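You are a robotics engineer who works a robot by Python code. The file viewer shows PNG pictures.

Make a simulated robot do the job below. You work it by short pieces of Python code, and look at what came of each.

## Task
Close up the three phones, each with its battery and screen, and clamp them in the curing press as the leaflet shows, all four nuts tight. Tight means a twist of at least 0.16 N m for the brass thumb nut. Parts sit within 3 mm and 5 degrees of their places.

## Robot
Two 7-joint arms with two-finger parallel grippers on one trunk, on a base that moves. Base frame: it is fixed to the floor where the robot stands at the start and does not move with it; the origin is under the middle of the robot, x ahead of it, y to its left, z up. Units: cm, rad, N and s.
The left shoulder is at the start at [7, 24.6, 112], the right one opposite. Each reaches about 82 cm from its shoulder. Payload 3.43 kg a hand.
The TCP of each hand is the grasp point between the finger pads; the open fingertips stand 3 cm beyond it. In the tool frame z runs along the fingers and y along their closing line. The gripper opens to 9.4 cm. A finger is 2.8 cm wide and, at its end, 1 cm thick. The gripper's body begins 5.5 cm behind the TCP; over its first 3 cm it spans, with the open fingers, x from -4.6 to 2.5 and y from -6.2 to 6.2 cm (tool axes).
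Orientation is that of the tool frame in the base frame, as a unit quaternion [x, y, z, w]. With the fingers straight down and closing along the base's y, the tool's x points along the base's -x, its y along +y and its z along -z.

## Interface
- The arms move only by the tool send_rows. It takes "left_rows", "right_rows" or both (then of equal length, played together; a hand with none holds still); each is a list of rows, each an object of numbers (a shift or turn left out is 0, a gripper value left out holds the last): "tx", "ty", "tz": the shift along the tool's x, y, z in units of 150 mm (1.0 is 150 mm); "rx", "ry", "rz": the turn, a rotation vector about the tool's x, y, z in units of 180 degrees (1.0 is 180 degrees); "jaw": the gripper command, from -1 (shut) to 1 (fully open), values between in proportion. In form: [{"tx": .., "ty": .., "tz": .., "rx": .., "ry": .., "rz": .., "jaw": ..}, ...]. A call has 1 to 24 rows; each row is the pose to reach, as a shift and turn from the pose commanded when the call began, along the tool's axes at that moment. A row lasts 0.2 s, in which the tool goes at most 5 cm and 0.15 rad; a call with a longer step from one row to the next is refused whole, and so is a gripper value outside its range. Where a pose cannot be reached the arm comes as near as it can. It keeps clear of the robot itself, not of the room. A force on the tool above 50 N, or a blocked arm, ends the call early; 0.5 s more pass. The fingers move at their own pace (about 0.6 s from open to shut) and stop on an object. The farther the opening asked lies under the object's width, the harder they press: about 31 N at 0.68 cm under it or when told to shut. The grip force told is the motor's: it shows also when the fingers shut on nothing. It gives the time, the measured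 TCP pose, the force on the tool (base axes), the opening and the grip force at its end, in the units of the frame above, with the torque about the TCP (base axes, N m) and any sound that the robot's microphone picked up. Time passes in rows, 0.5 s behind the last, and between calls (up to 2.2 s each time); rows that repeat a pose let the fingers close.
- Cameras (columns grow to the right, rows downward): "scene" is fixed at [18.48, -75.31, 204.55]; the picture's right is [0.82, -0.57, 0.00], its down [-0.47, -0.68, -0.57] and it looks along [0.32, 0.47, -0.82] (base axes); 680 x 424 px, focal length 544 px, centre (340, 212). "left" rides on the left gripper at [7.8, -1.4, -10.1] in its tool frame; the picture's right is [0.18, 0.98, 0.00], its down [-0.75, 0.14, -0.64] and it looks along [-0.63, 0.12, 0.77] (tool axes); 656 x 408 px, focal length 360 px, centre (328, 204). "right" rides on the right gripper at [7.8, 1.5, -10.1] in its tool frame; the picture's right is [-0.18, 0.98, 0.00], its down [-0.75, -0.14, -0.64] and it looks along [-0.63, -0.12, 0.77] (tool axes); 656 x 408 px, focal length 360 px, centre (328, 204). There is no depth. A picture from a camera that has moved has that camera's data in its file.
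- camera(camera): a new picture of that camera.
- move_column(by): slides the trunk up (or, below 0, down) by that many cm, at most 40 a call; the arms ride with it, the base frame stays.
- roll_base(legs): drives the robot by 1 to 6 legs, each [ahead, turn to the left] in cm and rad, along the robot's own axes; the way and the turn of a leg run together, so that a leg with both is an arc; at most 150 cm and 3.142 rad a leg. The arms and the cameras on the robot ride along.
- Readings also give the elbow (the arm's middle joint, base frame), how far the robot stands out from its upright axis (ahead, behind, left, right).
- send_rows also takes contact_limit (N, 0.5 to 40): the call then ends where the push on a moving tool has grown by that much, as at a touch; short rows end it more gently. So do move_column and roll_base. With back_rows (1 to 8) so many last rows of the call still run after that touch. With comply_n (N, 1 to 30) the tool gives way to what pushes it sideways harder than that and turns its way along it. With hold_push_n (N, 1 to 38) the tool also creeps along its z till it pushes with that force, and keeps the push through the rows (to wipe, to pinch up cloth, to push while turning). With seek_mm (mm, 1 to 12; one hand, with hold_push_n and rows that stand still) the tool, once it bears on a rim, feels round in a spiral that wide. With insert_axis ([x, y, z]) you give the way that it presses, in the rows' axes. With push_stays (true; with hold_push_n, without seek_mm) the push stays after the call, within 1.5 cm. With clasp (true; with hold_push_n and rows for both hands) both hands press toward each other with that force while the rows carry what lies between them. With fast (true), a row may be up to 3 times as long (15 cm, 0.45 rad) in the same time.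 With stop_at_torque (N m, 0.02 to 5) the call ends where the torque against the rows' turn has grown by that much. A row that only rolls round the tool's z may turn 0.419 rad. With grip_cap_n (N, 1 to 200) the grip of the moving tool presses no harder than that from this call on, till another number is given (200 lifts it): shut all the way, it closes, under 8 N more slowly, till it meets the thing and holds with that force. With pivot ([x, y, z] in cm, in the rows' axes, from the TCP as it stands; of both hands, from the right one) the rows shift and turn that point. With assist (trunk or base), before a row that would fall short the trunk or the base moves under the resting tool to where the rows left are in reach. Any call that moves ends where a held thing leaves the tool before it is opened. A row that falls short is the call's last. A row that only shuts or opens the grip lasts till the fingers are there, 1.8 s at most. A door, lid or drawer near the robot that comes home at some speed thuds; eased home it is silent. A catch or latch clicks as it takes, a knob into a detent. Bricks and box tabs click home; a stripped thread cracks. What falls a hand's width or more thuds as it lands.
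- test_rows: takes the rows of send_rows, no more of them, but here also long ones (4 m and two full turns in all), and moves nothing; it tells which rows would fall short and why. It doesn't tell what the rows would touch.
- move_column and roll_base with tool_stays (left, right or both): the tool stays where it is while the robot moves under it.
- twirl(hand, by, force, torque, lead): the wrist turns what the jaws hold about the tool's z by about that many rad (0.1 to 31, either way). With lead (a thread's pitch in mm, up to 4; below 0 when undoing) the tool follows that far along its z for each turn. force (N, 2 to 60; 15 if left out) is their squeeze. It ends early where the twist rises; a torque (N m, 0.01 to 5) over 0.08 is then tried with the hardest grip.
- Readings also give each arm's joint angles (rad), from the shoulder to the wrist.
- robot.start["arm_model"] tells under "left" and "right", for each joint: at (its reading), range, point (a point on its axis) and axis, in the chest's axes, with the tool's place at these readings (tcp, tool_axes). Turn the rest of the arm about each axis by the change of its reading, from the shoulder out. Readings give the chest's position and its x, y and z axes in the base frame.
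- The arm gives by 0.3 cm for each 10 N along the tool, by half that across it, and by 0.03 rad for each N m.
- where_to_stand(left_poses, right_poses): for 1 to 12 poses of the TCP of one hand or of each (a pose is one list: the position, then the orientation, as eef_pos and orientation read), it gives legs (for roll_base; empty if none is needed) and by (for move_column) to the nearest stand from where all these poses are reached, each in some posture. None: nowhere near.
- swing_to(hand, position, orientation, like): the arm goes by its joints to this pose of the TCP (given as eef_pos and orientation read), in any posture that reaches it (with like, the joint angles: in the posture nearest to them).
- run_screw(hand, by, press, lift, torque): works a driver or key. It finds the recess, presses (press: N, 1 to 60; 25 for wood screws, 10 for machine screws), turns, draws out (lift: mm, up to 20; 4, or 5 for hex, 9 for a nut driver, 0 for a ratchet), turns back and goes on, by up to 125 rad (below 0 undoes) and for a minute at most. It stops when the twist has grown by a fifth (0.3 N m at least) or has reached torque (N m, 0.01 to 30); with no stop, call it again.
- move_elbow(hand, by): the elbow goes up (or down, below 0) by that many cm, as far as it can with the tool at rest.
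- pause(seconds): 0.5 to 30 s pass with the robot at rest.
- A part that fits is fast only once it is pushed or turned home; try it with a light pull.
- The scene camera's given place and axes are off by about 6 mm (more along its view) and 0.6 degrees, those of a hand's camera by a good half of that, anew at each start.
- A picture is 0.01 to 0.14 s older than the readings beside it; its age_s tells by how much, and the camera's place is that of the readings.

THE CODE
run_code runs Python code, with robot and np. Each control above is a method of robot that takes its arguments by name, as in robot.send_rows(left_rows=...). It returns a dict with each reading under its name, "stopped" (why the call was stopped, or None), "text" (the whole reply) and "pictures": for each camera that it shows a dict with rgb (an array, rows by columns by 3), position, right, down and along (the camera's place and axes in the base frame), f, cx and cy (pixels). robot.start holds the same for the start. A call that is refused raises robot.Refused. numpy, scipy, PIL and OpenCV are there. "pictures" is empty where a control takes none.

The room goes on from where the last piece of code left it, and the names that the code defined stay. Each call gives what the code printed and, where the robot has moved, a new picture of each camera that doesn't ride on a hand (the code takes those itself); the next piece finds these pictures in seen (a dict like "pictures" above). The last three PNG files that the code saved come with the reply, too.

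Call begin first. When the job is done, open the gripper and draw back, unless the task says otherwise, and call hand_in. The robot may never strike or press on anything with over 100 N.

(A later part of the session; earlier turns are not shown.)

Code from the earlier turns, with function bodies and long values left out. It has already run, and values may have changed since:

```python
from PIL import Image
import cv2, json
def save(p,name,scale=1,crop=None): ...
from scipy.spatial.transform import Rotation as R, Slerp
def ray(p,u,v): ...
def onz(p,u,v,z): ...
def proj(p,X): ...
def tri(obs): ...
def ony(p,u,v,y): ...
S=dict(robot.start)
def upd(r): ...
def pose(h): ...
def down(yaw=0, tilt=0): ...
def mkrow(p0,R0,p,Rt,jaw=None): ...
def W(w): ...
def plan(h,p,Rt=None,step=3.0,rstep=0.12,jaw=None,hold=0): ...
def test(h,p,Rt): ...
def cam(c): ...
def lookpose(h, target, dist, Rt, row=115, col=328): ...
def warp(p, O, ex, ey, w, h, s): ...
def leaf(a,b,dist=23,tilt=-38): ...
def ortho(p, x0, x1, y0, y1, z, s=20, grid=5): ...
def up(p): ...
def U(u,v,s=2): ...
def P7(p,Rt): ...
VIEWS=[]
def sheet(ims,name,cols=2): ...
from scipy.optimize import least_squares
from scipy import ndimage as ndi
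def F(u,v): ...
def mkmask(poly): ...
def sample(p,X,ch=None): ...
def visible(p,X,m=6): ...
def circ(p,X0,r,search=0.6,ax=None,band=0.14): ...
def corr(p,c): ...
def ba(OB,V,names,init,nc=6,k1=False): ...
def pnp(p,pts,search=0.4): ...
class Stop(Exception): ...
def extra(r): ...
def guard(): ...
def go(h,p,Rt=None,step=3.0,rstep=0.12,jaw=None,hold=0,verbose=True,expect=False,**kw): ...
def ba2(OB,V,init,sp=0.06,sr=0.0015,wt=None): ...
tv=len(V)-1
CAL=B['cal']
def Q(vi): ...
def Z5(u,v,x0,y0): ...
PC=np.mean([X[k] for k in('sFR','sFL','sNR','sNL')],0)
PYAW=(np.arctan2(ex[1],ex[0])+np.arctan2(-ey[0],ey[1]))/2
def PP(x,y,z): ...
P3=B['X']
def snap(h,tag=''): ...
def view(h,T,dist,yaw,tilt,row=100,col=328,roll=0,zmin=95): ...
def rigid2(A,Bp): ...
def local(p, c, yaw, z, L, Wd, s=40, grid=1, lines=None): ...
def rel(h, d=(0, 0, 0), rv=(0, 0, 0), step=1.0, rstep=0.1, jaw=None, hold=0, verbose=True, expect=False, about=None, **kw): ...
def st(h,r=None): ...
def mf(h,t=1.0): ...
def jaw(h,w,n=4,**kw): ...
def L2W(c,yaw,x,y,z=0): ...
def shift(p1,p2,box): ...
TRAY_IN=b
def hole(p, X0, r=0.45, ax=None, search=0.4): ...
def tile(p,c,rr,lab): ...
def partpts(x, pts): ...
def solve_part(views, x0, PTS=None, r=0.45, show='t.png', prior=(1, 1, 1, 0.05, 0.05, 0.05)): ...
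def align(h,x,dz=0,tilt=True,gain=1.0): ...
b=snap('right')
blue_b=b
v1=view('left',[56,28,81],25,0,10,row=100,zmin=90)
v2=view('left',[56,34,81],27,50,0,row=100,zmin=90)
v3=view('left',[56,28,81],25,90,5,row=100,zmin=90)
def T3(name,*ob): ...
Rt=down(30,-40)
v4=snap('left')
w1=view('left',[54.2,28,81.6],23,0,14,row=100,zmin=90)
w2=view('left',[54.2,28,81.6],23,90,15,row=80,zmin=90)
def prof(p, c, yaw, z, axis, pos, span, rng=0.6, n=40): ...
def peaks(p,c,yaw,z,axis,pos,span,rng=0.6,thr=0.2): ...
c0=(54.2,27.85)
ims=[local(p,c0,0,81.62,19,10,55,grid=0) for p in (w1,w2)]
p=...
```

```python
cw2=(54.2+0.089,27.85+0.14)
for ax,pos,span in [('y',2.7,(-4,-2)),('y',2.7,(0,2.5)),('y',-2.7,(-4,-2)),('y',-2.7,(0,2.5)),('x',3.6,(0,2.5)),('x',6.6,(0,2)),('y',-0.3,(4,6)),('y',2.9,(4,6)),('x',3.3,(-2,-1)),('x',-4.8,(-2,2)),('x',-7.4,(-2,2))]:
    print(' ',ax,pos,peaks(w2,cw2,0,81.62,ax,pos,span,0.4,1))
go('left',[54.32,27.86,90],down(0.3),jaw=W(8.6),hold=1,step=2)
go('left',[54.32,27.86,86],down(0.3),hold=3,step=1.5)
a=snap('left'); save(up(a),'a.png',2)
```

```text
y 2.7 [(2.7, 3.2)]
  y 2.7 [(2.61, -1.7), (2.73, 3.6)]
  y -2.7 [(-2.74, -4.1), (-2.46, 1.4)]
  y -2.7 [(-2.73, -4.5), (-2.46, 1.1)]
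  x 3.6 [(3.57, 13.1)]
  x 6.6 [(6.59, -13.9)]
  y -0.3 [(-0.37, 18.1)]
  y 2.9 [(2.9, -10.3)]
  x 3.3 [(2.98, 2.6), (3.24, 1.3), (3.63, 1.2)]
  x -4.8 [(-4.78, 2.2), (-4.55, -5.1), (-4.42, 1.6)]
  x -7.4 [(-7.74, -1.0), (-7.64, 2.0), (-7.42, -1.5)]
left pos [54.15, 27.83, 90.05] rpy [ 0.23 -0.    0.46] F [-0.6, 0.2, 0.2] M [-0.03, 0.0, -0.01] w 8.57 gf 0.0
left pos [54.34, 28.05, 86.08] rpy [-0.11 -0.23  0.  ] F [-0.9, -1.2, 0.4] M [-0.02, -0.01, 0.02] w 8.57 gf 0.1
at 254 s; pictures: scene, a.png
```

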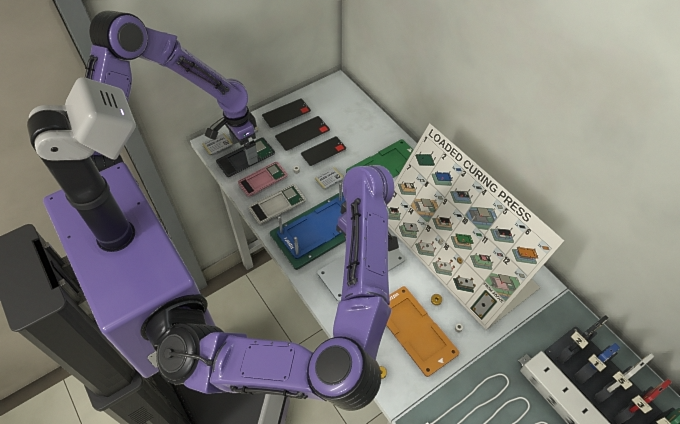

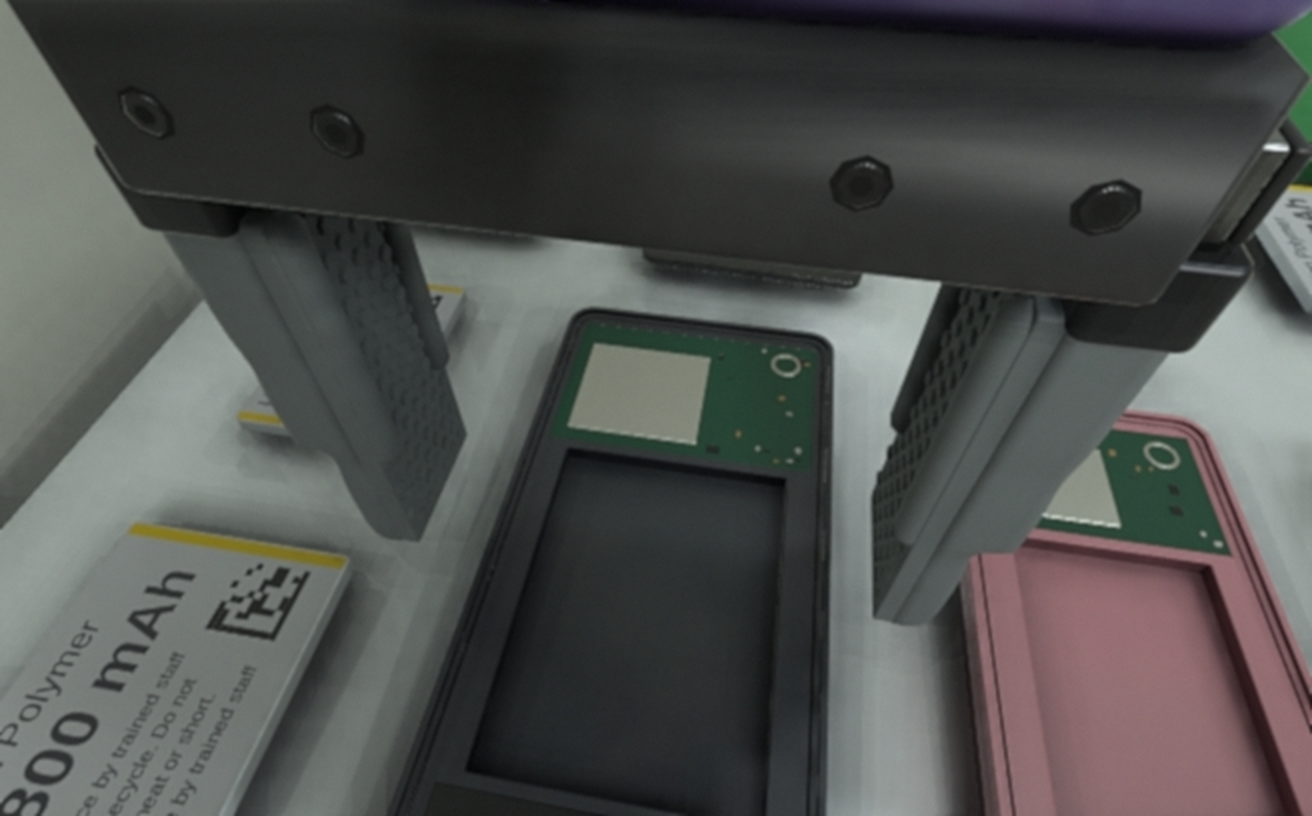

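```python
CT0={}
for h in('left','right'):
    ps_=[];Rs=[]
    for v in VIEWS:
        if v['h']!=h or 'tcp' not in v: continue
        p0,R0=v['tcp']; ps_.append(R0.inv().apply(np.array(v['position'])-p0))
        Rs.append(R0.inv()*R.from_matrix(np.array([v['right'],v['down'],v['along']]).T))
    if h=='left':
        for v in (v1,v2,v3,v4,w1,w2,a,TRAY_IN):
            p0,R0=v['tcp']; ps_.append(R0.inv().apply(np.array(v['raw']['position'])-p0)); Rs.append(R0.inv()*R.from_matrix(np.array([v['raw'][k] for k in('right','down','along')]).T))
    Rm=R.concatenate(Rs).mean(); M=Rm.as_matrix()
    print(h,np.mean(ps_,0),np.std(ps_,0),len(ps_),np.round(M.T,4).tolist(),np.std([(Rm.inv()*r_).as_rotvec() for r_ in Rs],0))
    CT0[h]=dict(position=np.mean(ps_,0),right=M[:,0],down=M[:,1],along=M[:,2],f=359.6,cx=328.,cy=204.)
print(a['f'],b['f'])
def intool(p):
    q=corr(CT0[p['h']],CAL[p['h']]); q['rgb']=p['rgb']; q['h']=p['h']; q['f']=p['f']; q['mask']=p.get('mask'); return q
def boxpts(x,y,z): return np.array([[i,j,k] for i in x for j in y for k in z],float)
def gmask(h,w):
    q=corr(CT0[h],CAL[h]); m=np.zeros((408,656),np.uint8)
    bs=[boxpts((-4.6,2.6),(-6.3,6.3),(-8,-5.4))]
    for s in(1,-1):
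        bs+=[boxpts((-1.45,1.45),(s*(w/2-0.03),s*(w/2+1.05)),(-5.5,3.08)),boxpts((-1.45,1.45),(s*w/2,s*(w/2+1.65)),(-5.5,1.2)),boxpts((-1.8,1.8),(s*w/2,s*(w/2+1.7)),(-5.5,-4.2))]
    for b_ in bs: cv2.fillConvexPoly(m,cv2.convexHull(np.round(proj(q,b_)).astype(np.int32)),1)
    return cv2.dilate(m,np.ones((5,5)))>0
def snap(h,tag=''):
    p=dict(cam(h)); p['h']=h; p['tag']=tag; p['tcp']=pose(h); p['raw']={k:p[k] for k in('position','right','down','along')}
    p['w']=S[h+'_gripper_width']; p['mask']=gmask(h,p['w'])
    return corr(p,CAL[h])
a=snap('left')
def drawpts(img,p,segs,col=(255,0,0),s=2):
    for A_,B_ in segs:
        u=[(np.array([655,407])-proj(p,X)+0.5)*s-0.5 for X in(A_,B_)]
        cv2.line(img,tuple(np.round(u[0]*16).astype(int).tolist()),tuple(np.round(u[1]*16).astype(int).tolist()),col,1,cv2.LINE_AA,4)
def big(p,s=2): return np.array(Image.fromarray(up(p)).resize((656*s,408*s),Image.LANCZOS))
def fingersegs(w):
    sg=[]
    for s in(1,-1):
        y=s*w/2; sg+=[([1.4,y,3],[-1.4,y,3]),([1.4,y,3],[1.4,y,-3]),([-1.4,y,3],[-1.4,y,-3]),([1.4,y,3],[1.4,y+s,3])]
    return sg
im=big(a,3); drawpts(im,intool(a),fingersegs(a['w']),s=3); save(im[300:1050,350:1750],'a.png')
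im=big(VIEWS[tv],3); drawpts(im,intool(VIEWS[tv]),fingersegs(0.02),s=3); im2=big(VIEWS[0],3); drawpts(im2,intool(VIEWS[0]),fingersegs(9.38),s=3)
save(np.hstack([im[450:1050,800:1200],im2[450:1050,400:750],im2[350:950,1250:1600]]),'b.png')
```

```text
left [  7.73   -1.493 -10.041] [0.05  0.094 0.083] 14 [[0.184, 0.9829, 0.0006], [-0.7534, 0.1414, -0.6422], [-0.6313, 0.1177, 0.7666]] [0.001 0.002 0.001]
right [  7.746   1.383 -10.155] [0.084 0.083 0.095] 18 [[-0.1845, 0.9828, -0.0009], [-0.7537, -0.142, -0.6417], [-0.6308, -0.1177, 0.767]] [0.002 0.001 0.001]
359.6 359.6
at 254 s; pictures: a.png, b.png
```

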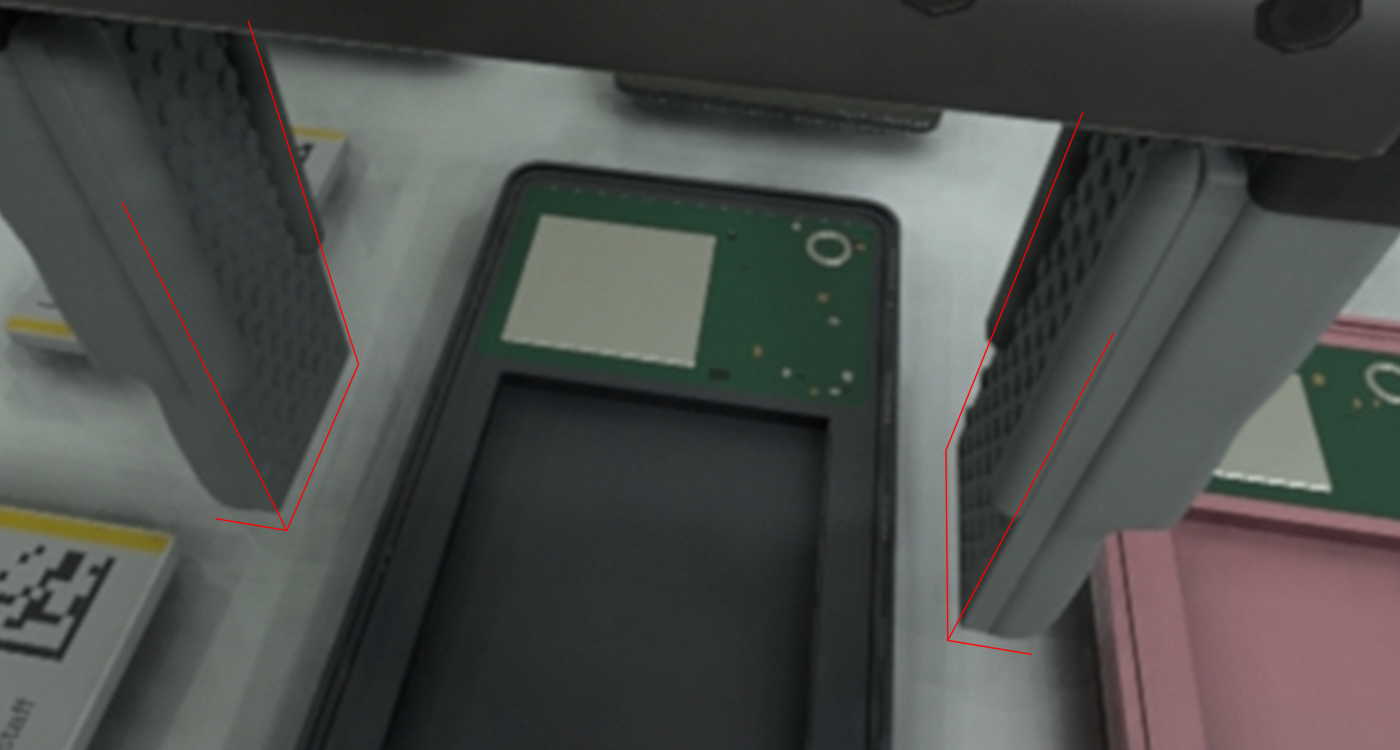

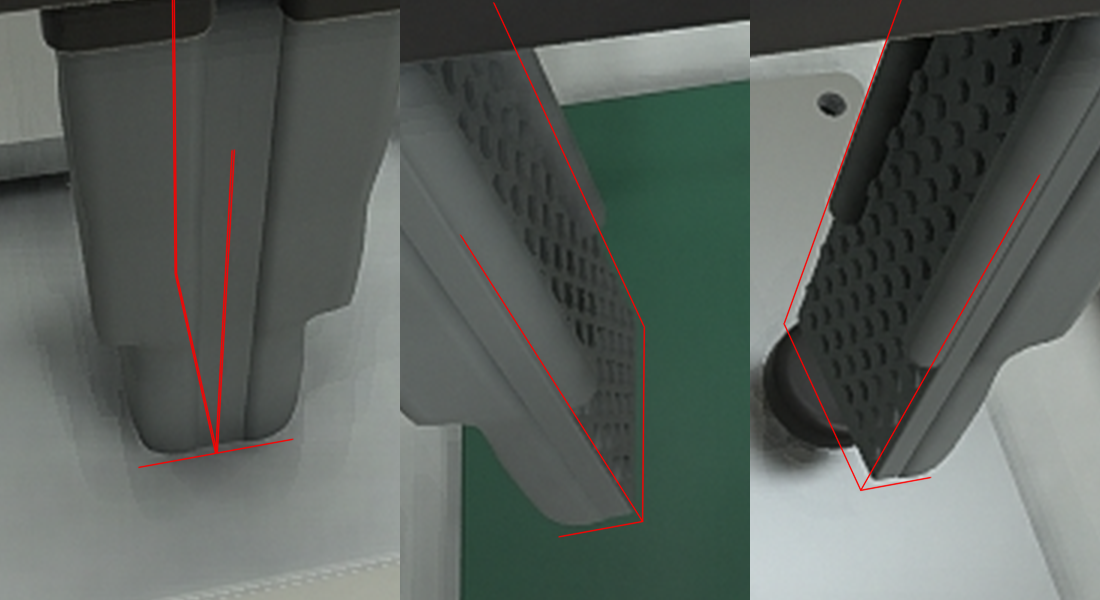

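```python
CT0['left']['position']=np.array([7.76,-1.45,-10.1]); CT0['right']['position']=np.array([7.76,1.45,-10.1])
def Rp(x): return R.from_euler('z',x[3],degrees=True)*R.from_euler('xy',x[4:6],degrees=True)
def PW(x,pts): return np.array(x[:3])+Rp(x).apply(pts)
def ept(e,t,off=0):
    ax,pos,s0,s1,z,sg=e[:6]; t=np.asarray(t,float); o=np.asarray(off,float); t,o=np.broadcast_arrays(t,o)
    return np.stack([pos+o,t,z+0*t],-1) if ax=='x' else np.stack([t,pos+o,z+0*t],-1)
def okpix(p,uv):
    u=np.round(uv[...,0]).astype(int);v=np.round(uv[...,1]).astype(int)
    ins=(u>2)&(u<653)&(v>2)&(v<405)
    if not ins.all(): return False
    m=p.get('mask')
    if m is not None and m[v,u].any(): return False
    m=p.get('mask2')
    return m is None or not m[v,u].any()
def measure(p,x,e,rng):
    out=[]; ax,pos,s0,s1,z,sg=e[:6]
    if len(e)>6: # visibility rule: outward normal sign e[6]; e[7]='far' (only when camera is on the inner side) or 'near'
        cl=Rp(x).inv().apply(p['position']-np.array(x[:3])); k=0 if ax=='x' else 1
        facing=(cl[k]-pos)*e[6]>0
        if facing!=(e[7]=='near'): return out
    n=max(1,int(round((s1-s0)/1.2))); bs=np.linspace(s0,s1,n+1); off=np.arange(-rng-0.06,rng+0.0601,0.01)
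    for i in range(n):
        t=np.linspace(bs[i],bs[i+1],14); L=ept(e,t[:,None],off[None]); X=PW(x,L.reshape(-1,3)).reshape(L.shape)
        if not okpix(p,proj(p,X)): continue
        v,uv=sample(p,X); m=v.mean(0); g=np.gradient(ndi.gaussian_filter1d(m,2,axis=0),axis=0); a=np.linalg.norm(g,axis=1)
        if sg: a=np.where(np.sign(g.sum(1))==sg,a,0)
        j=6+int(np.argmax(a[6:-6]))
        if a[j]<0.6 or j in(6,len(off)-7): continue
        dj=0.5*(a[j-1]-a[j+1])/(a[j-1]-2*a[j]+a[j+1]-1e-9)
        tm=(bs[i]+bs[i+1])/2
        out.append((tm,proj(p,PW(x,ept(e,tm,off[j]+0.01*np.clip(dj,-1,1))))))
    return out
def fit(views,parts,rngs=(0.3,0.12,0.08),cam_sd=(0.0015,0.07),show='f.png',quiet=False,crop=None):
    # views: (picture, fixed circle names, part names); parts: name -> (edges, pose0, sigmas)
    nm=list(parts); X=np.array([parts[k][1] for k in nm],float); X0=X.copy(); SD=np.array([parts[k][2] for k in nm],float); Dv=np.zeros((len(views),6)); npn=len(nm)*6
    for it,rng in enumerate(rngs):
        ob=[];oc=[]
        for j,(p,fx,pn) in enumerate(views):
            q=corr(p,Dv[j])
            for k in fx:
                if not okpix(q,proj(q,P3[k]+np.array([[0.6,0,0],[-0.6,0,0],[0,0.6,0],[0,-0.6,0]]))): continue
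                scr=k[0]=='s' and k[1]!='p'
                c,rr,e,_=circ(q,P3[k],0.37 if scr else 0.44,0.3 if it==0 else 0.1); oc.append((j,k,proj(q,c),0.3 if scr else 0.2))
            for k in pn:
                i=nm.index(k)
                for ei,e in enumerate(parts[k][0]):
                    for tm,uv in measure(q,X[i],e,rng): ob.append((j,i,ept(e,tm-0.3),ept(e,tm+0.3),uv,ei))
        J=np.array([o[0] for o in ob]);I=np.array([o[1] for o in ob]);EA=np.array([o[2] for o in ob]);EB=np.array([o[3] for o in ob]);UV=np.array([o[4] for o in ob])
        def res(z,full=False):
            Xz=z[:npn].reshape(-1,6);D=z[npn:].reshape(-1,6); Qs=[corr(v[0],D[j]) for j,v in enumerate(views)]; e=np.zeros(len(ob))
            for j in range(len(views)):
                for i in range(len(nm)):
                    m=(J==j)&(I==i)
                    if m.any():
                        A_=proj(Qs[j],PW(Xz[i],EA[m]));B_=proj(Qs[j],PW(Xz[i],EB[m]));d=B_-A_;d/=np.linalg.norm(d,axis=1,keepdims=True)
                        e[m]=d[:,0]*(UV[m]-A_)[:,1]-d[:,1]*(UV[m]-A_)[:,0]
            ec=np.array([(proj(Qs[j],P3[k])-uv) for j,k,uv,sg in oc]).reshape(-1,2)
            if full: return e,ec
            rb=lambda e:np.sign(e)*np.sqrt(np.log1p(e*e/4)*4)
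            return np.concatenate([rb(e/(0.45 if it else 0.9)),rb(ec/np.array([o[3] for o in oc]).reshape(-1,1)).ravel(),((Xz-X0)/SD).ravel(),(D[:,:3]/cam_sd[0]).ravel(),(D[:,3:]/cam_sd[1]).ravel()])
        s=least_squares(res,np.concatenate([X.ravel(),Dv.ravel()]),x_scale='jac',max_nfev=20); X=s.x[:npn].reshape(-1,6);Dv=s.x[npn:].reshape(-1,6)
    e,ec=res(s.x,True); sd=np.sqrt(np.diag(np.linalg.inv(s.jac.T@s.jac)))[:npn].reshape(-1,6)
    if not quiet:
        for i,k in enumerate(nm): print(k,np.round(X[i],3),'sd',np.round(sd[i],2),'n',[int(((I==i)&(J==j)).sum()) for j in range(len(views))],'rms',np.round(np.sqrt(np.mean(e[I==i]**2)),2) if (I==i).any() else None)
        print('circles',[(o[1],np.round(np.linalg.norm(r_),2).item()) for o,r_ in zip(oc,ec)],'cam',np.round(Dv[:,3:],2).tolist())
    Qs=[corr(v[0],Dv[j]) for j,v in enumerate(views)]
    if show:
        ims=[]
        for j,v in enumerate(views):
            im=big(v[0],2)
            for o in ob:
                if o[0]==j: drawpts(im,Qs[j],[(PW(X[o[1]],o[2]),PW(X[o[1]],o[3]))],(255,0,0) if o[1]%2==0 else (255,255,0))
            ims.append(im[230:])
        sheet(ims,show,1)
    fit.last=(ob,e,Qs)
    return dict(zip(nm,X))
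def rect(x0,x1,y0,y1,z,sg,m=0.25):
    # sg=+1: brighter inside
    return [('x',x0,y0+m,y1-m,z,sg),('x',x1,y0+m,y1-m,z,-sg),('y',y0,x0+m,x1-m,z,sg),('y',y1,x0+m,x1-m,z,-sg)]
def outline(L,Wd,zt,zb,sg,m=0.7,cx=0,top_only=False):
    E=[]
    for z,mode in ((zt,'far'),)+(() if top_only else ((zb,'near'),)):
        E+=[('x',cx-L/2,-Wd/2+m,Wd/2-m,z,sg,-1,mode),('x',cx+L/2,-Wd/2+m,Wd/2-m,z,-sg,1,mode),('y',-Wd/2,cx-L/2+m,cx+L/2-m,z,sg,-1,mode),('y',Wd/2,cx-L/2+m,cx+L/2-m,z,-sg,1,mode)]
    return E
M_black=rect(-4.55,2.97,-2.725,2.725,0,-1)+rect(3.57,6.59,-0.37,2.9,0.0,1)
for p in (w1,w2,v1,v3): p['mask']=gmask('left',9.4)
Fb=fit([(p,[],['ph']) for p in (w1,w2,v1,v3,a)],{'ph':(M_black,[54.3,27.85,81.62,0.3,0,0],[1,1,1,3,.01,.01])},show=None)
def tool_rel(p,x):
    # pose of a part (fitted in picture p's own frame) relative to the TCP, in base axes
    q=intool(p); Mt=np.array([q['right'],q['down'],q['along']]).T; Mw=np.array([p['right'],p['down'],p['along']]).T
    Rt=Mw@Mt.T; tcp=p['position']-Rt@q['position']; Rt=R.from_matrix(Rt)
    e=(Rt*down(0).inv()).as_euler('xyz',degrees=True)
    return np.array(x[:3])-tcp,e,tcp
print(tool_rel(fit.last[2][-1],Fb['ph']))
```

```text
ph [54.305 27.857 81.623  0.16   0.    -0.001] sd [0.03 0.03 0.04 0.07 0.01 0.01] n [26, 27, 22, 28, 23] rms 0.32
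circles [] cam [[0.11, -0.04, -0.01], [0.0, -0.08, -0.06], [0.06, -0.01, 0.01], [0.01, -0.04, 0.07], [-0.08, 0.11, -0.03]]
(array([-0.191, -0.081, -4.493]), array([-0.069, -0.344,  0.048]), array([54.496, 27.938, 86.115]))
at 254 s; pictures: none, as the robot has not moved
```

```python
rel('left',(-0.19,-0.08,0),hold=1,verbose=False)
rel('left',(0,0,-1.77),step=0.3,contact_limit=3,hold=1)
a=snap('left')
F_=fit([(a,[],['ph'])],{'ph':(M_black,Fb['ph'],[1,1,.02,3,.01,.01])},show=None); print(tool_rel(fit.last[2][-1],F_['ph']))
jaw('left',0,n=8,grip_cap_n=18)
a=snap('left')
F_=fit([(a,[],['ph'])],{'ph':(M_black,Fb['ph'],[1,1,.02,3,.01,.01])},show=None); print(tool_rel(fit.last[2][-1],F_['ph']))
rel('left',(0,0,3),step=0.5,hold=1); print(mf('left'),S['left_moment'])
a2=snap('left')
F2=fit([(a2,[],['ph'])],{'ph':(M_black,F_['ph']+[0,0,3,0,0,0],[1,1,.3,3,1,1])}); print(tool_rel(fit.last[2][-1],F2['ph']))
```

```text
left pos [54.03, 27.78, 84.39] rpy [-0.11 -0.23  0.  ] F [0.2, 0.1, -0.2] M [0.02, -0.01, -0.03] w 8.57 gf 0.1
ph [54.206 27.73  81.619  0.21   0.    -0.001] sd [0.07 0.07 0.02 0.13 0.01 0.01] n [26] rms 0.6
circles [] cam [[0.0, 0.03, -0.04]]
(array([-0.03 ,  0.104, -2.819]), array([-0.111, -0.379,  0.041]), array([54.236, 27.627, 84.437]))
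left pos [54.25, 27.71, 84.37] rpy [-0.11 -0.23  0.11] F [0.7, 0.2, -0.7] M [0.04, 0.01, 0.02] w 7.53 gf 17.6
ph [54.254 27.844 81.621 -0.091  0.    -0.001] sd [0.07 0.07 0.02 0.15 0.01 0.01] n [24] rms 0.65
circles [] cam [[-0.0, 0.02, -0.02]]
(array([-0.034,  0.022, -2.749]), array([-0.124, -0.344,  0.105]), array([54.288, 27.822, 84.37 ]))
left pos [53.98, 27.78, 87.34] rpy [-0.11 -0.23  0.11] F [-0.2, -0.8, -1.0] M [-0.01, -0.01, 0.0] w 7.53 gf 17.7
[-0.09  0.12 -0.91] [0.02, 0.02, -0.01]
ph [54.231 27.815 84.455 -0.304  0.14  -0.576] sd [0.07 0.07 0.07 0.17 0.5  0.29] n [24] rms 0.64
circles [] cam [[0.0, 0.01, -0.01]]
(array([-0.004,  0.046, -2.835]), array([-0.133, -0.259,  0.018]), array([54.235, 27.769, 87.291]))
at 260 s; pictures: scene, f.png
```

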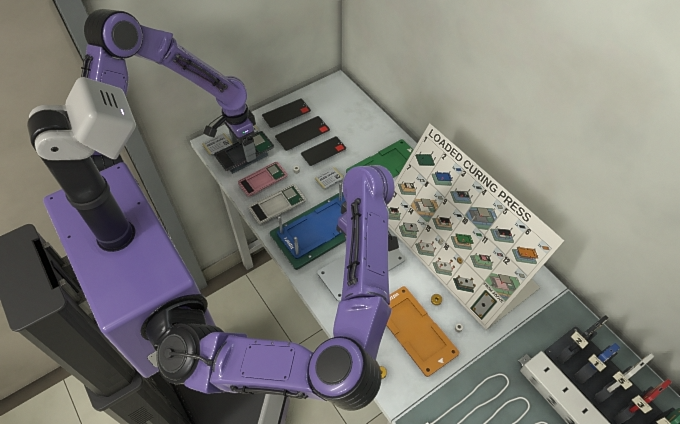

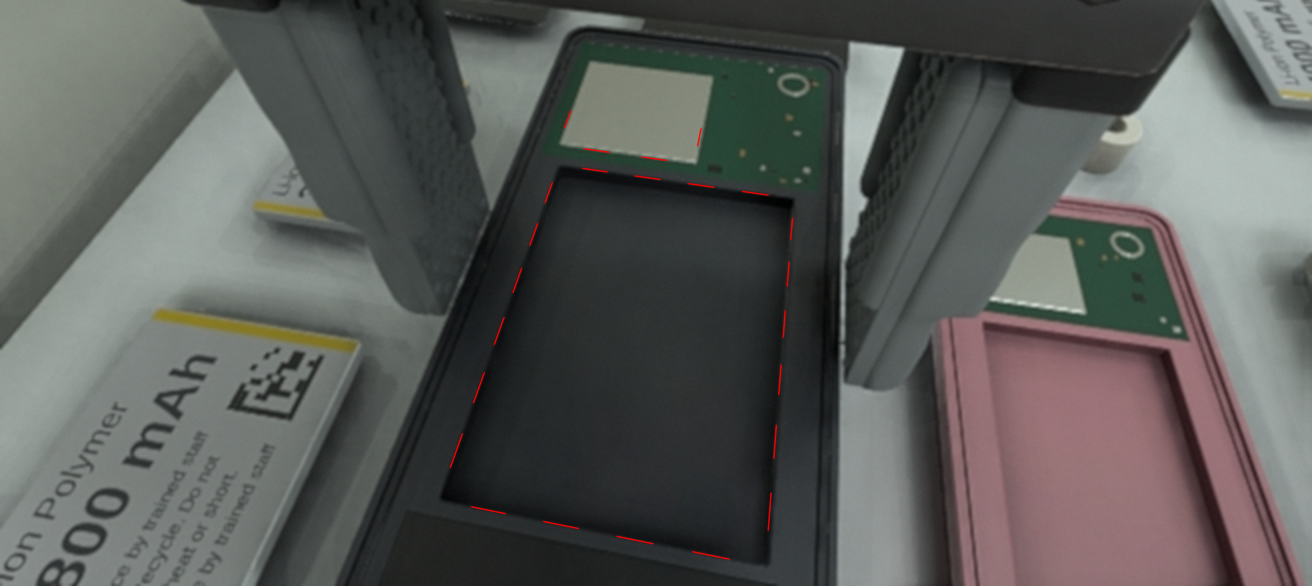

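```python
BODY={'right':mkmask([(0,0),(655,0),(640,50),(630,95),(597,114),(90,177),(8,110),(0,60)]),'left':mkmask([(10,0),(655,0),(655,45),(578,152),(62,96),(30,60)])}
def gmask(h,w):
    q=corr(CT0[h],CAL[h]); m=np.zeros((408,656),np.uint8); bs=[]
    for s in(1,-1):
        bs+=[boxpts((-1.4,1.4),(s*(w/2),s*(w/2+1.05)),(-5.5,3.03)),boxpts((-1.45,1.45),(s*w/2,s*(w/2+1.65)),(-5.5,1.2)),boxpts((-1.8,1.8),(s*w/2,s*(w/2+1.7)),(-5.5,-4.2))]
    for b_ in bs: cv2.fillConvexPoly(m,cv2.convexHull(np.round(proj(q,b_)).astype(np.int32)),1)
    return (cv2.dilate(m,np.ones((3,3)))>0)|BODY[h]
PY=np.degrees(PYAW)
def traymodel(pl_,pw_):
    E=[]
    for s in(1,-1):
        E+=[('x',s*pl_/2,-pw_/2+0.5,pw_/2-0.5,0,s)]
        for x0,x1 in((-pl_/2+0.5,-1.9),(1.9,pl_/2-0.5)):
            E+=[('y',s*pw_/2,x0,x1,0,s),('y',s*5.0,x0,x1,0,0,s,'far')]
        E+=[('x',s*10.6,-3,3,0,0,s,'far')]
    return E
M_blue=traymodel(16.25,7.7)
blue_b['mask']=gmask('right',0)
Ft=fit([(blue_b,['sNR','sFR','sNL','sFL','gR','gL'],['tr'])],{'tr':(M_blue,[PC[0],PC[1],82.6,PY,0,0],[.1,.1,.3,.5,.01,.01])},show='g.png')
rel('left',(0,0,9),step=2,verbose=False)
go('left',[PC[0],PC[1],97],down(PY),hold=2)
go('left',[PC[0],PC[1],94.5],down(PY),hold=2)
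rel('left',(0,0,-7.3),step=0.5,contact_limit=3,hold=1)
a=snap('left'); save(up(a),'a.png',2)
```

```text
tr [58.611 -5.732 82.625  0.175 -0.    -0.   ] sd [0.02 0.03 0.05 0.13 0.01 0.01] n [36] rms 0.19
circles [('sNR', 0.23), ('sFR', 0.15), ('sNL', 0.09), ('gR', 0.21), ('gL', 0.07)] cam [[0.04, 0.07, -0.05]]
['stopped in row 4 (left hand): the held thing left the tool; the commanded pose is now the measured one']
Traceback (most recent call last):
  File "code47", line 21, in <module>
    rel('left',(0,0,9),step=2,verbose=False)
    ~~~^^^^^^^^^^^^^^^^^^^^^^^^^^^^^^^^^^^^^
  File "code27", line 16, in rel
    if r['stopped'] and not expect: raise Stop(r['stopped'])
                                    ^^^^^^^^^^^^^^^^^^^^^^^^
Stop: stopped in row 4 (left hand): the held thing left the tool; the commanded pose is now the measured one
at 262 s; pictures: scene, g.png
```

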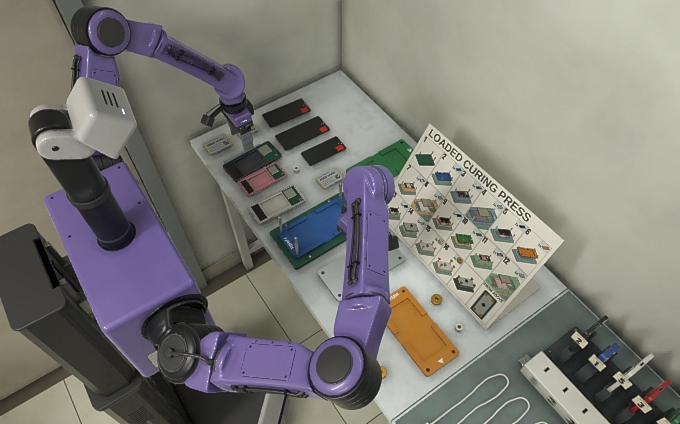

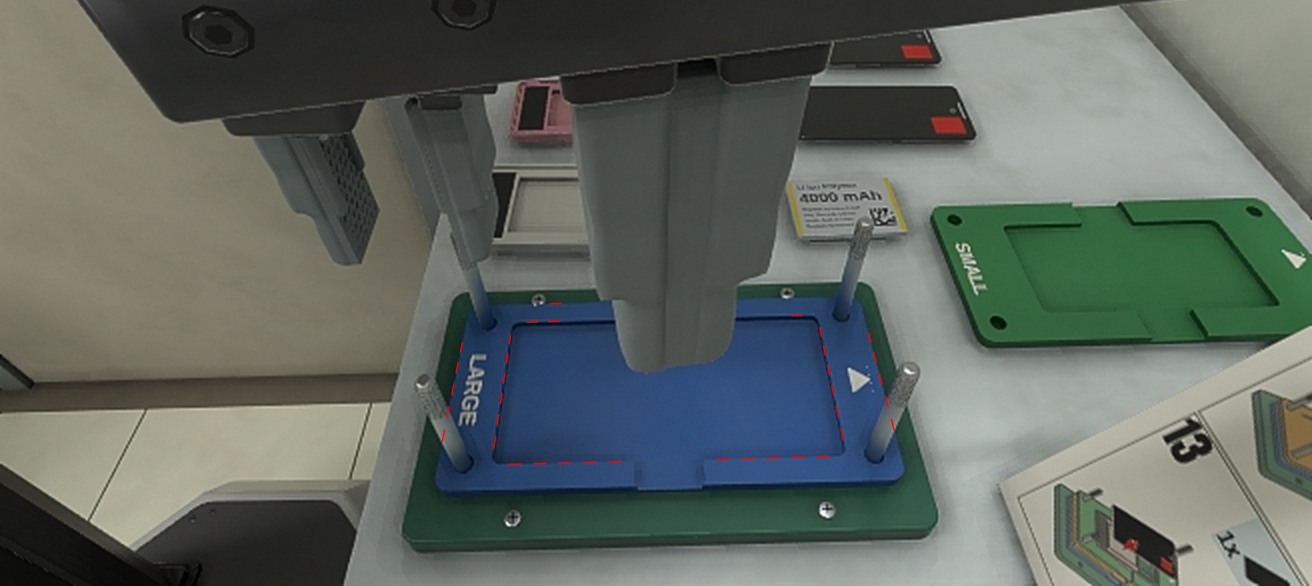

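```python
print(S['text'])
a=snap('left'); save(up(a),'a.png',2)
save(cam('scene'),'s.png',6,(195,110,345,230))
```

```text
time_s: 261.6
left_eef_pos: [54.18, 27.72, 91.16]
left_orientation: [0.0, 1.0, -0.001, 0.001]
left_wrist_force: [0.2, -0.3, -0.3]
left_moment: [-0.02, 0.02, 0.01]
left_gripper_width: 6.38
left_gripper_force: 0.2
left_joint angles: [2.693, 0.447, -0.106, 1.988, -0.339, -0.815, 0.351]
left_elbow: [30.74, 29.38, 133.95]
right_eef_pos: [55.96, -26.01, 106.03]
right_orientation: [0.765, -0.642, -0.038, -0.033]
right_wrist_force: [0.0, -0.7, 0.5]
right_moment: [-0.01, 0.01, 0.02]
right_gripper_width: 0.0
right_gripper_force: 22.5
right_joint angles: [2.152, 0.88, 1.257, 1.859, -0.515, -1.869, -0.227]
right_elbow: [33.84, -52.89, 122.25]
left joints allow a turn about the tool's z of: [4.014, -3.491]
trunk travel left (down, up): [-69.9, 14.1]
robot x, y, heading: [9.5, -7.65, -0.009]
stands out: [52.5, 27.2, 43.9, 52.5]
chest position: [9.35, -7.66, 111.82]
chest axes: [[1.0, -0.0048, -0.0009], [0.0048, 1.0, -0.0003], [0.0009, 0.0002, 1.0]]
stops so far: 3, the hardest at 57 N
stopped in row 4 (left hand): the held thing left the tool; the commanded pose is now the measured one
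at 264 s; pictures: a.png, s.png
```

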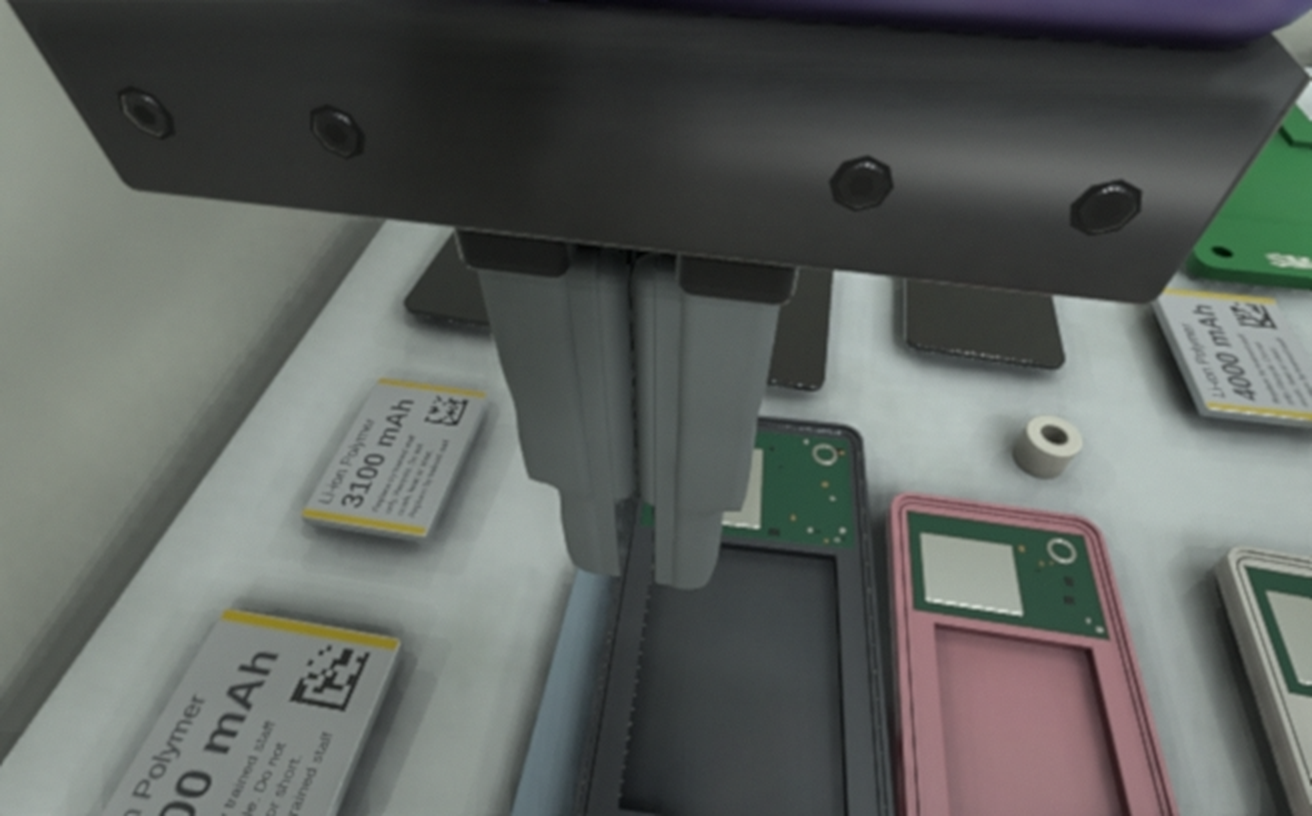

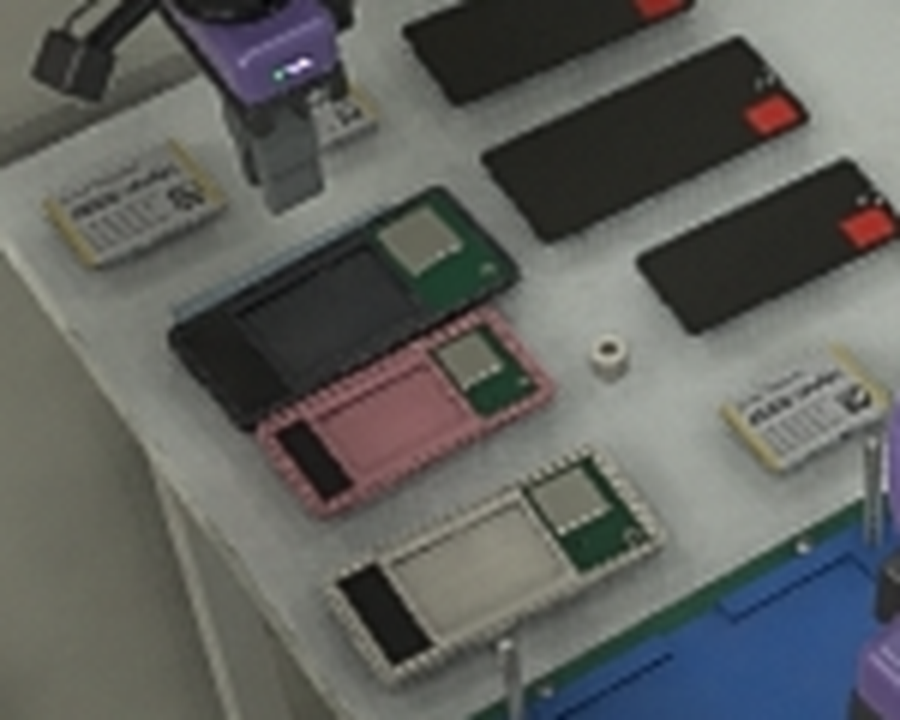

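```python
mf('left',0.5); st('left')
a=snap('left'); save(up(a),'a.png',4,(230,200,430,330))
jaw('left',9.4,grip_cap_n=200)
u1=snap('left')
print(onz(u1,*U(824,454),81.62))
u2=view('left',[54.2,25.5,81.6],24,90,5,row=90,zmin=90)
go('left',[55,22,90],down(80,-20),verbose=False)
go('left',[55,21.5,87.5],down(80,-38),hold=2,step=1.5); print(S['left_elbow'])
u3=snap('left'); save(up(u3),'b.png',2)
Fb=fit([(p,[],['ph']) for p in (u1,u2)],{'ph':(M_black,[54.3,25.4,81.62,1,0,0],[1,1,1,3,5,5])},rngs=(0.5,0.3,0.12,0.08))
```

```text
left pos [54.4, 27.68, 91.12] rpy [-0.23 -0.34  0.  ] F [0.3, -0.5, 0.9] M [0.02, -0.03, -0.01] w 0.03 gf 10.6
left pos [54.37, 27.73, 91.17] rpy [-0.23 -0.34  0.  ] F [-0.3, -0.7, 0.2] M [0.01, 0.02, -0.01] w 9.34 gf 0.1
[61.788 23.373 81.62 ]
left pos [55.37, 21.53, 87.59] rpy [  0.08 -37.87  80.02] F [0.4, -0.7, -0.2] M [0.02, 0.0, 0.01] w 9.34 gf 0.0
[36.64, 9.89, 131.66]
ph [54.388 25.303 81.564  2.944  1.502 -0.241] sd [0.06 0.06 0.07 0.14 0.84 0.55] n [16, 18] rms 0.15
circles [] cam [[-0.06, 0.02, 0.02], [0.03, 0.05, 0.03]]
at 275 s; pictures: scene, a.png, b.png, f.png
```

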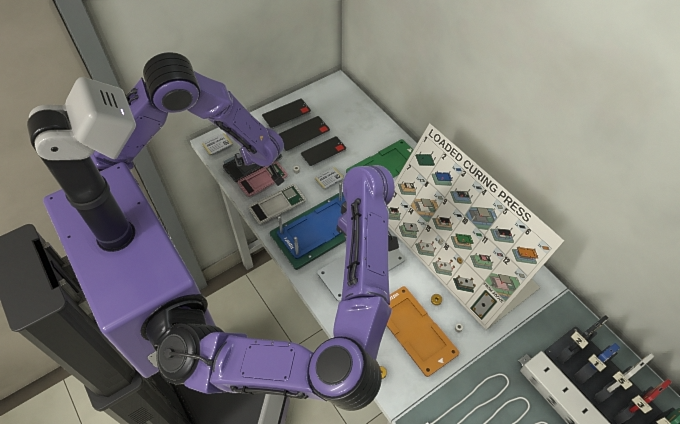

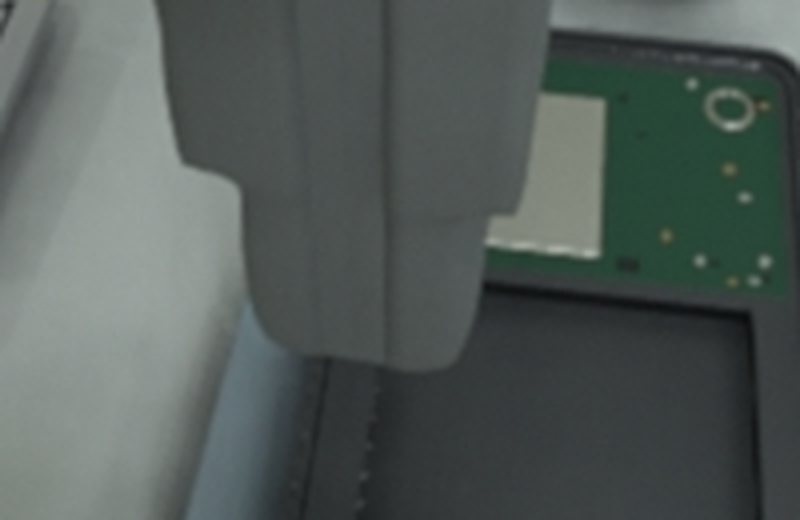

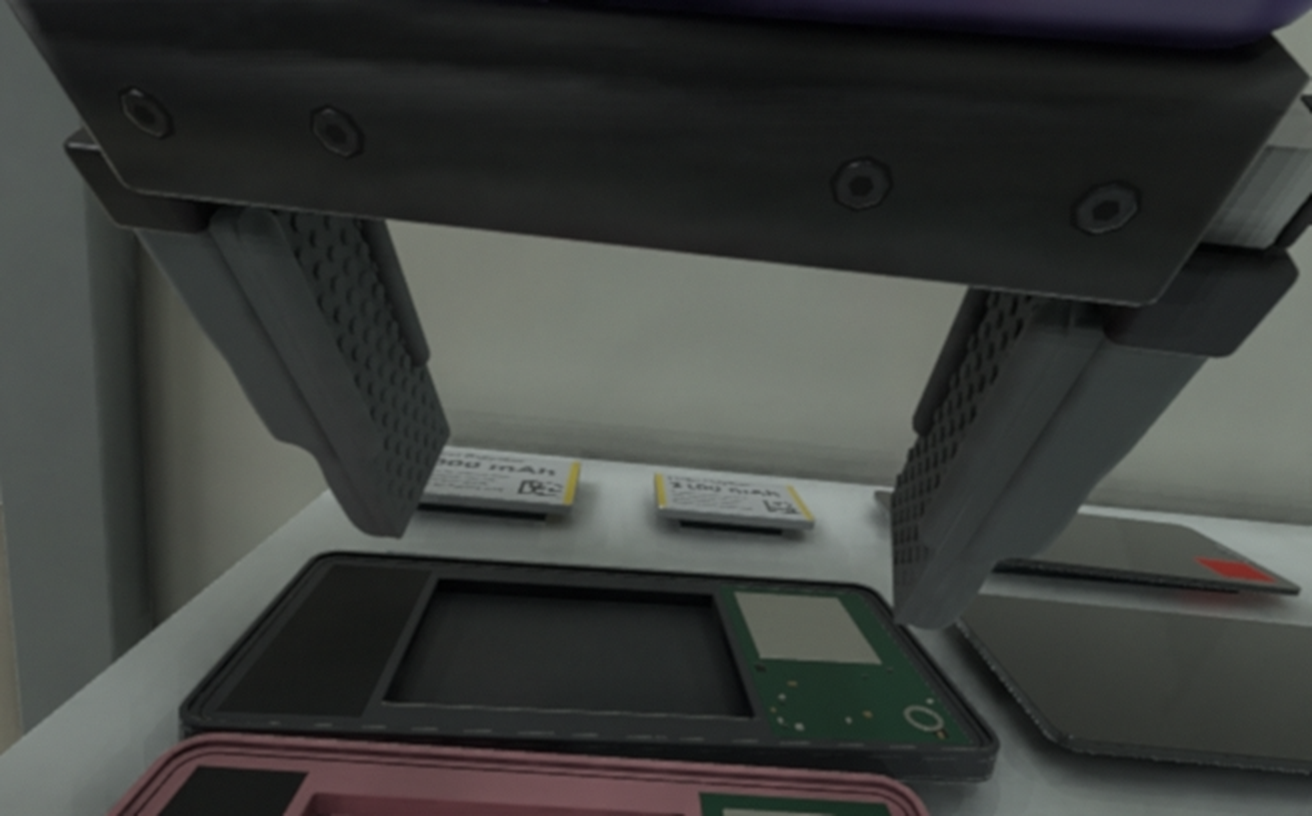

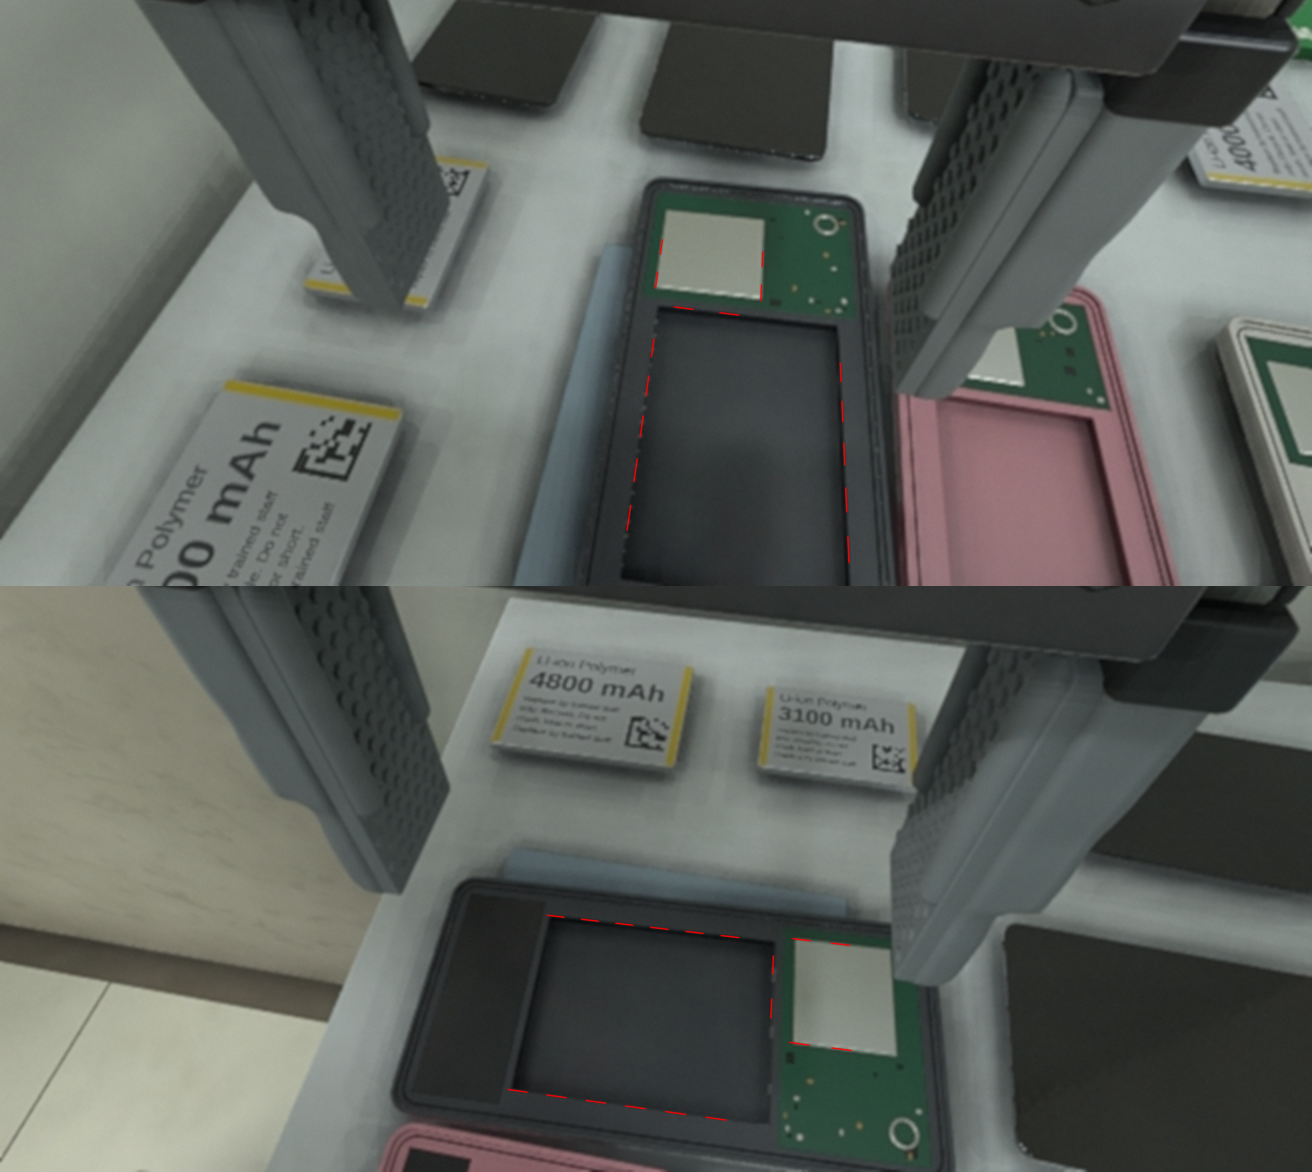

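```python
x=Fb['ph']
for uv in((993,742),(991,775),(181,712),(183,733)):
    o,d=ray(u3,*U(*uv)); ol=Rp(x).inv().apply(o-x[:3]); dl=Rp(x).inv().apply(d); print(uv,ol+dl*(-3.45-ol[1])/dl[1])
go('left',[55,24,92],down(60,-15),verbose=False)
G=PW(x,[-0.6,3.24,0]); print(G)
go('left',[G[0],G[1],90],down(x[3]),jaw=W(2.4),verbose=False)
go('left',[G[0],G[1],85.5],down(x[3]),hold=2,step=1.5)
a=snap('left'); save(up(a),'a.png',2)
```

```text
(993, 742) [ 8.571 -3.45  -0.034]
(991, 775) [ 8.713 -3.45  -0.844]
(181, 712) [-7.381 -3.45  -0.006]
(183, 733) [-7.368 -3.45  -0.459]
[53.622 28.507 81.646]
elbow guard 32.32 -> [30.04, 29.46, 134.62]
elbow guard 32.59 -> [29.88, 29.68, 134.44]
elbow guard 31.51 -> [30.76, 27.92, 134.77]
elbow guard 31.16 -> [31.55, 25.77, 134.95]
left pos [53.57, 28.48, 85.63] rpy [0.   0.11 2.86] F [0.0, 0.9, 1.0] M [-0.03, 0.01, 0.02] w 2.34 gf 0.1
at 287 s; pictures: scene, a.png
```

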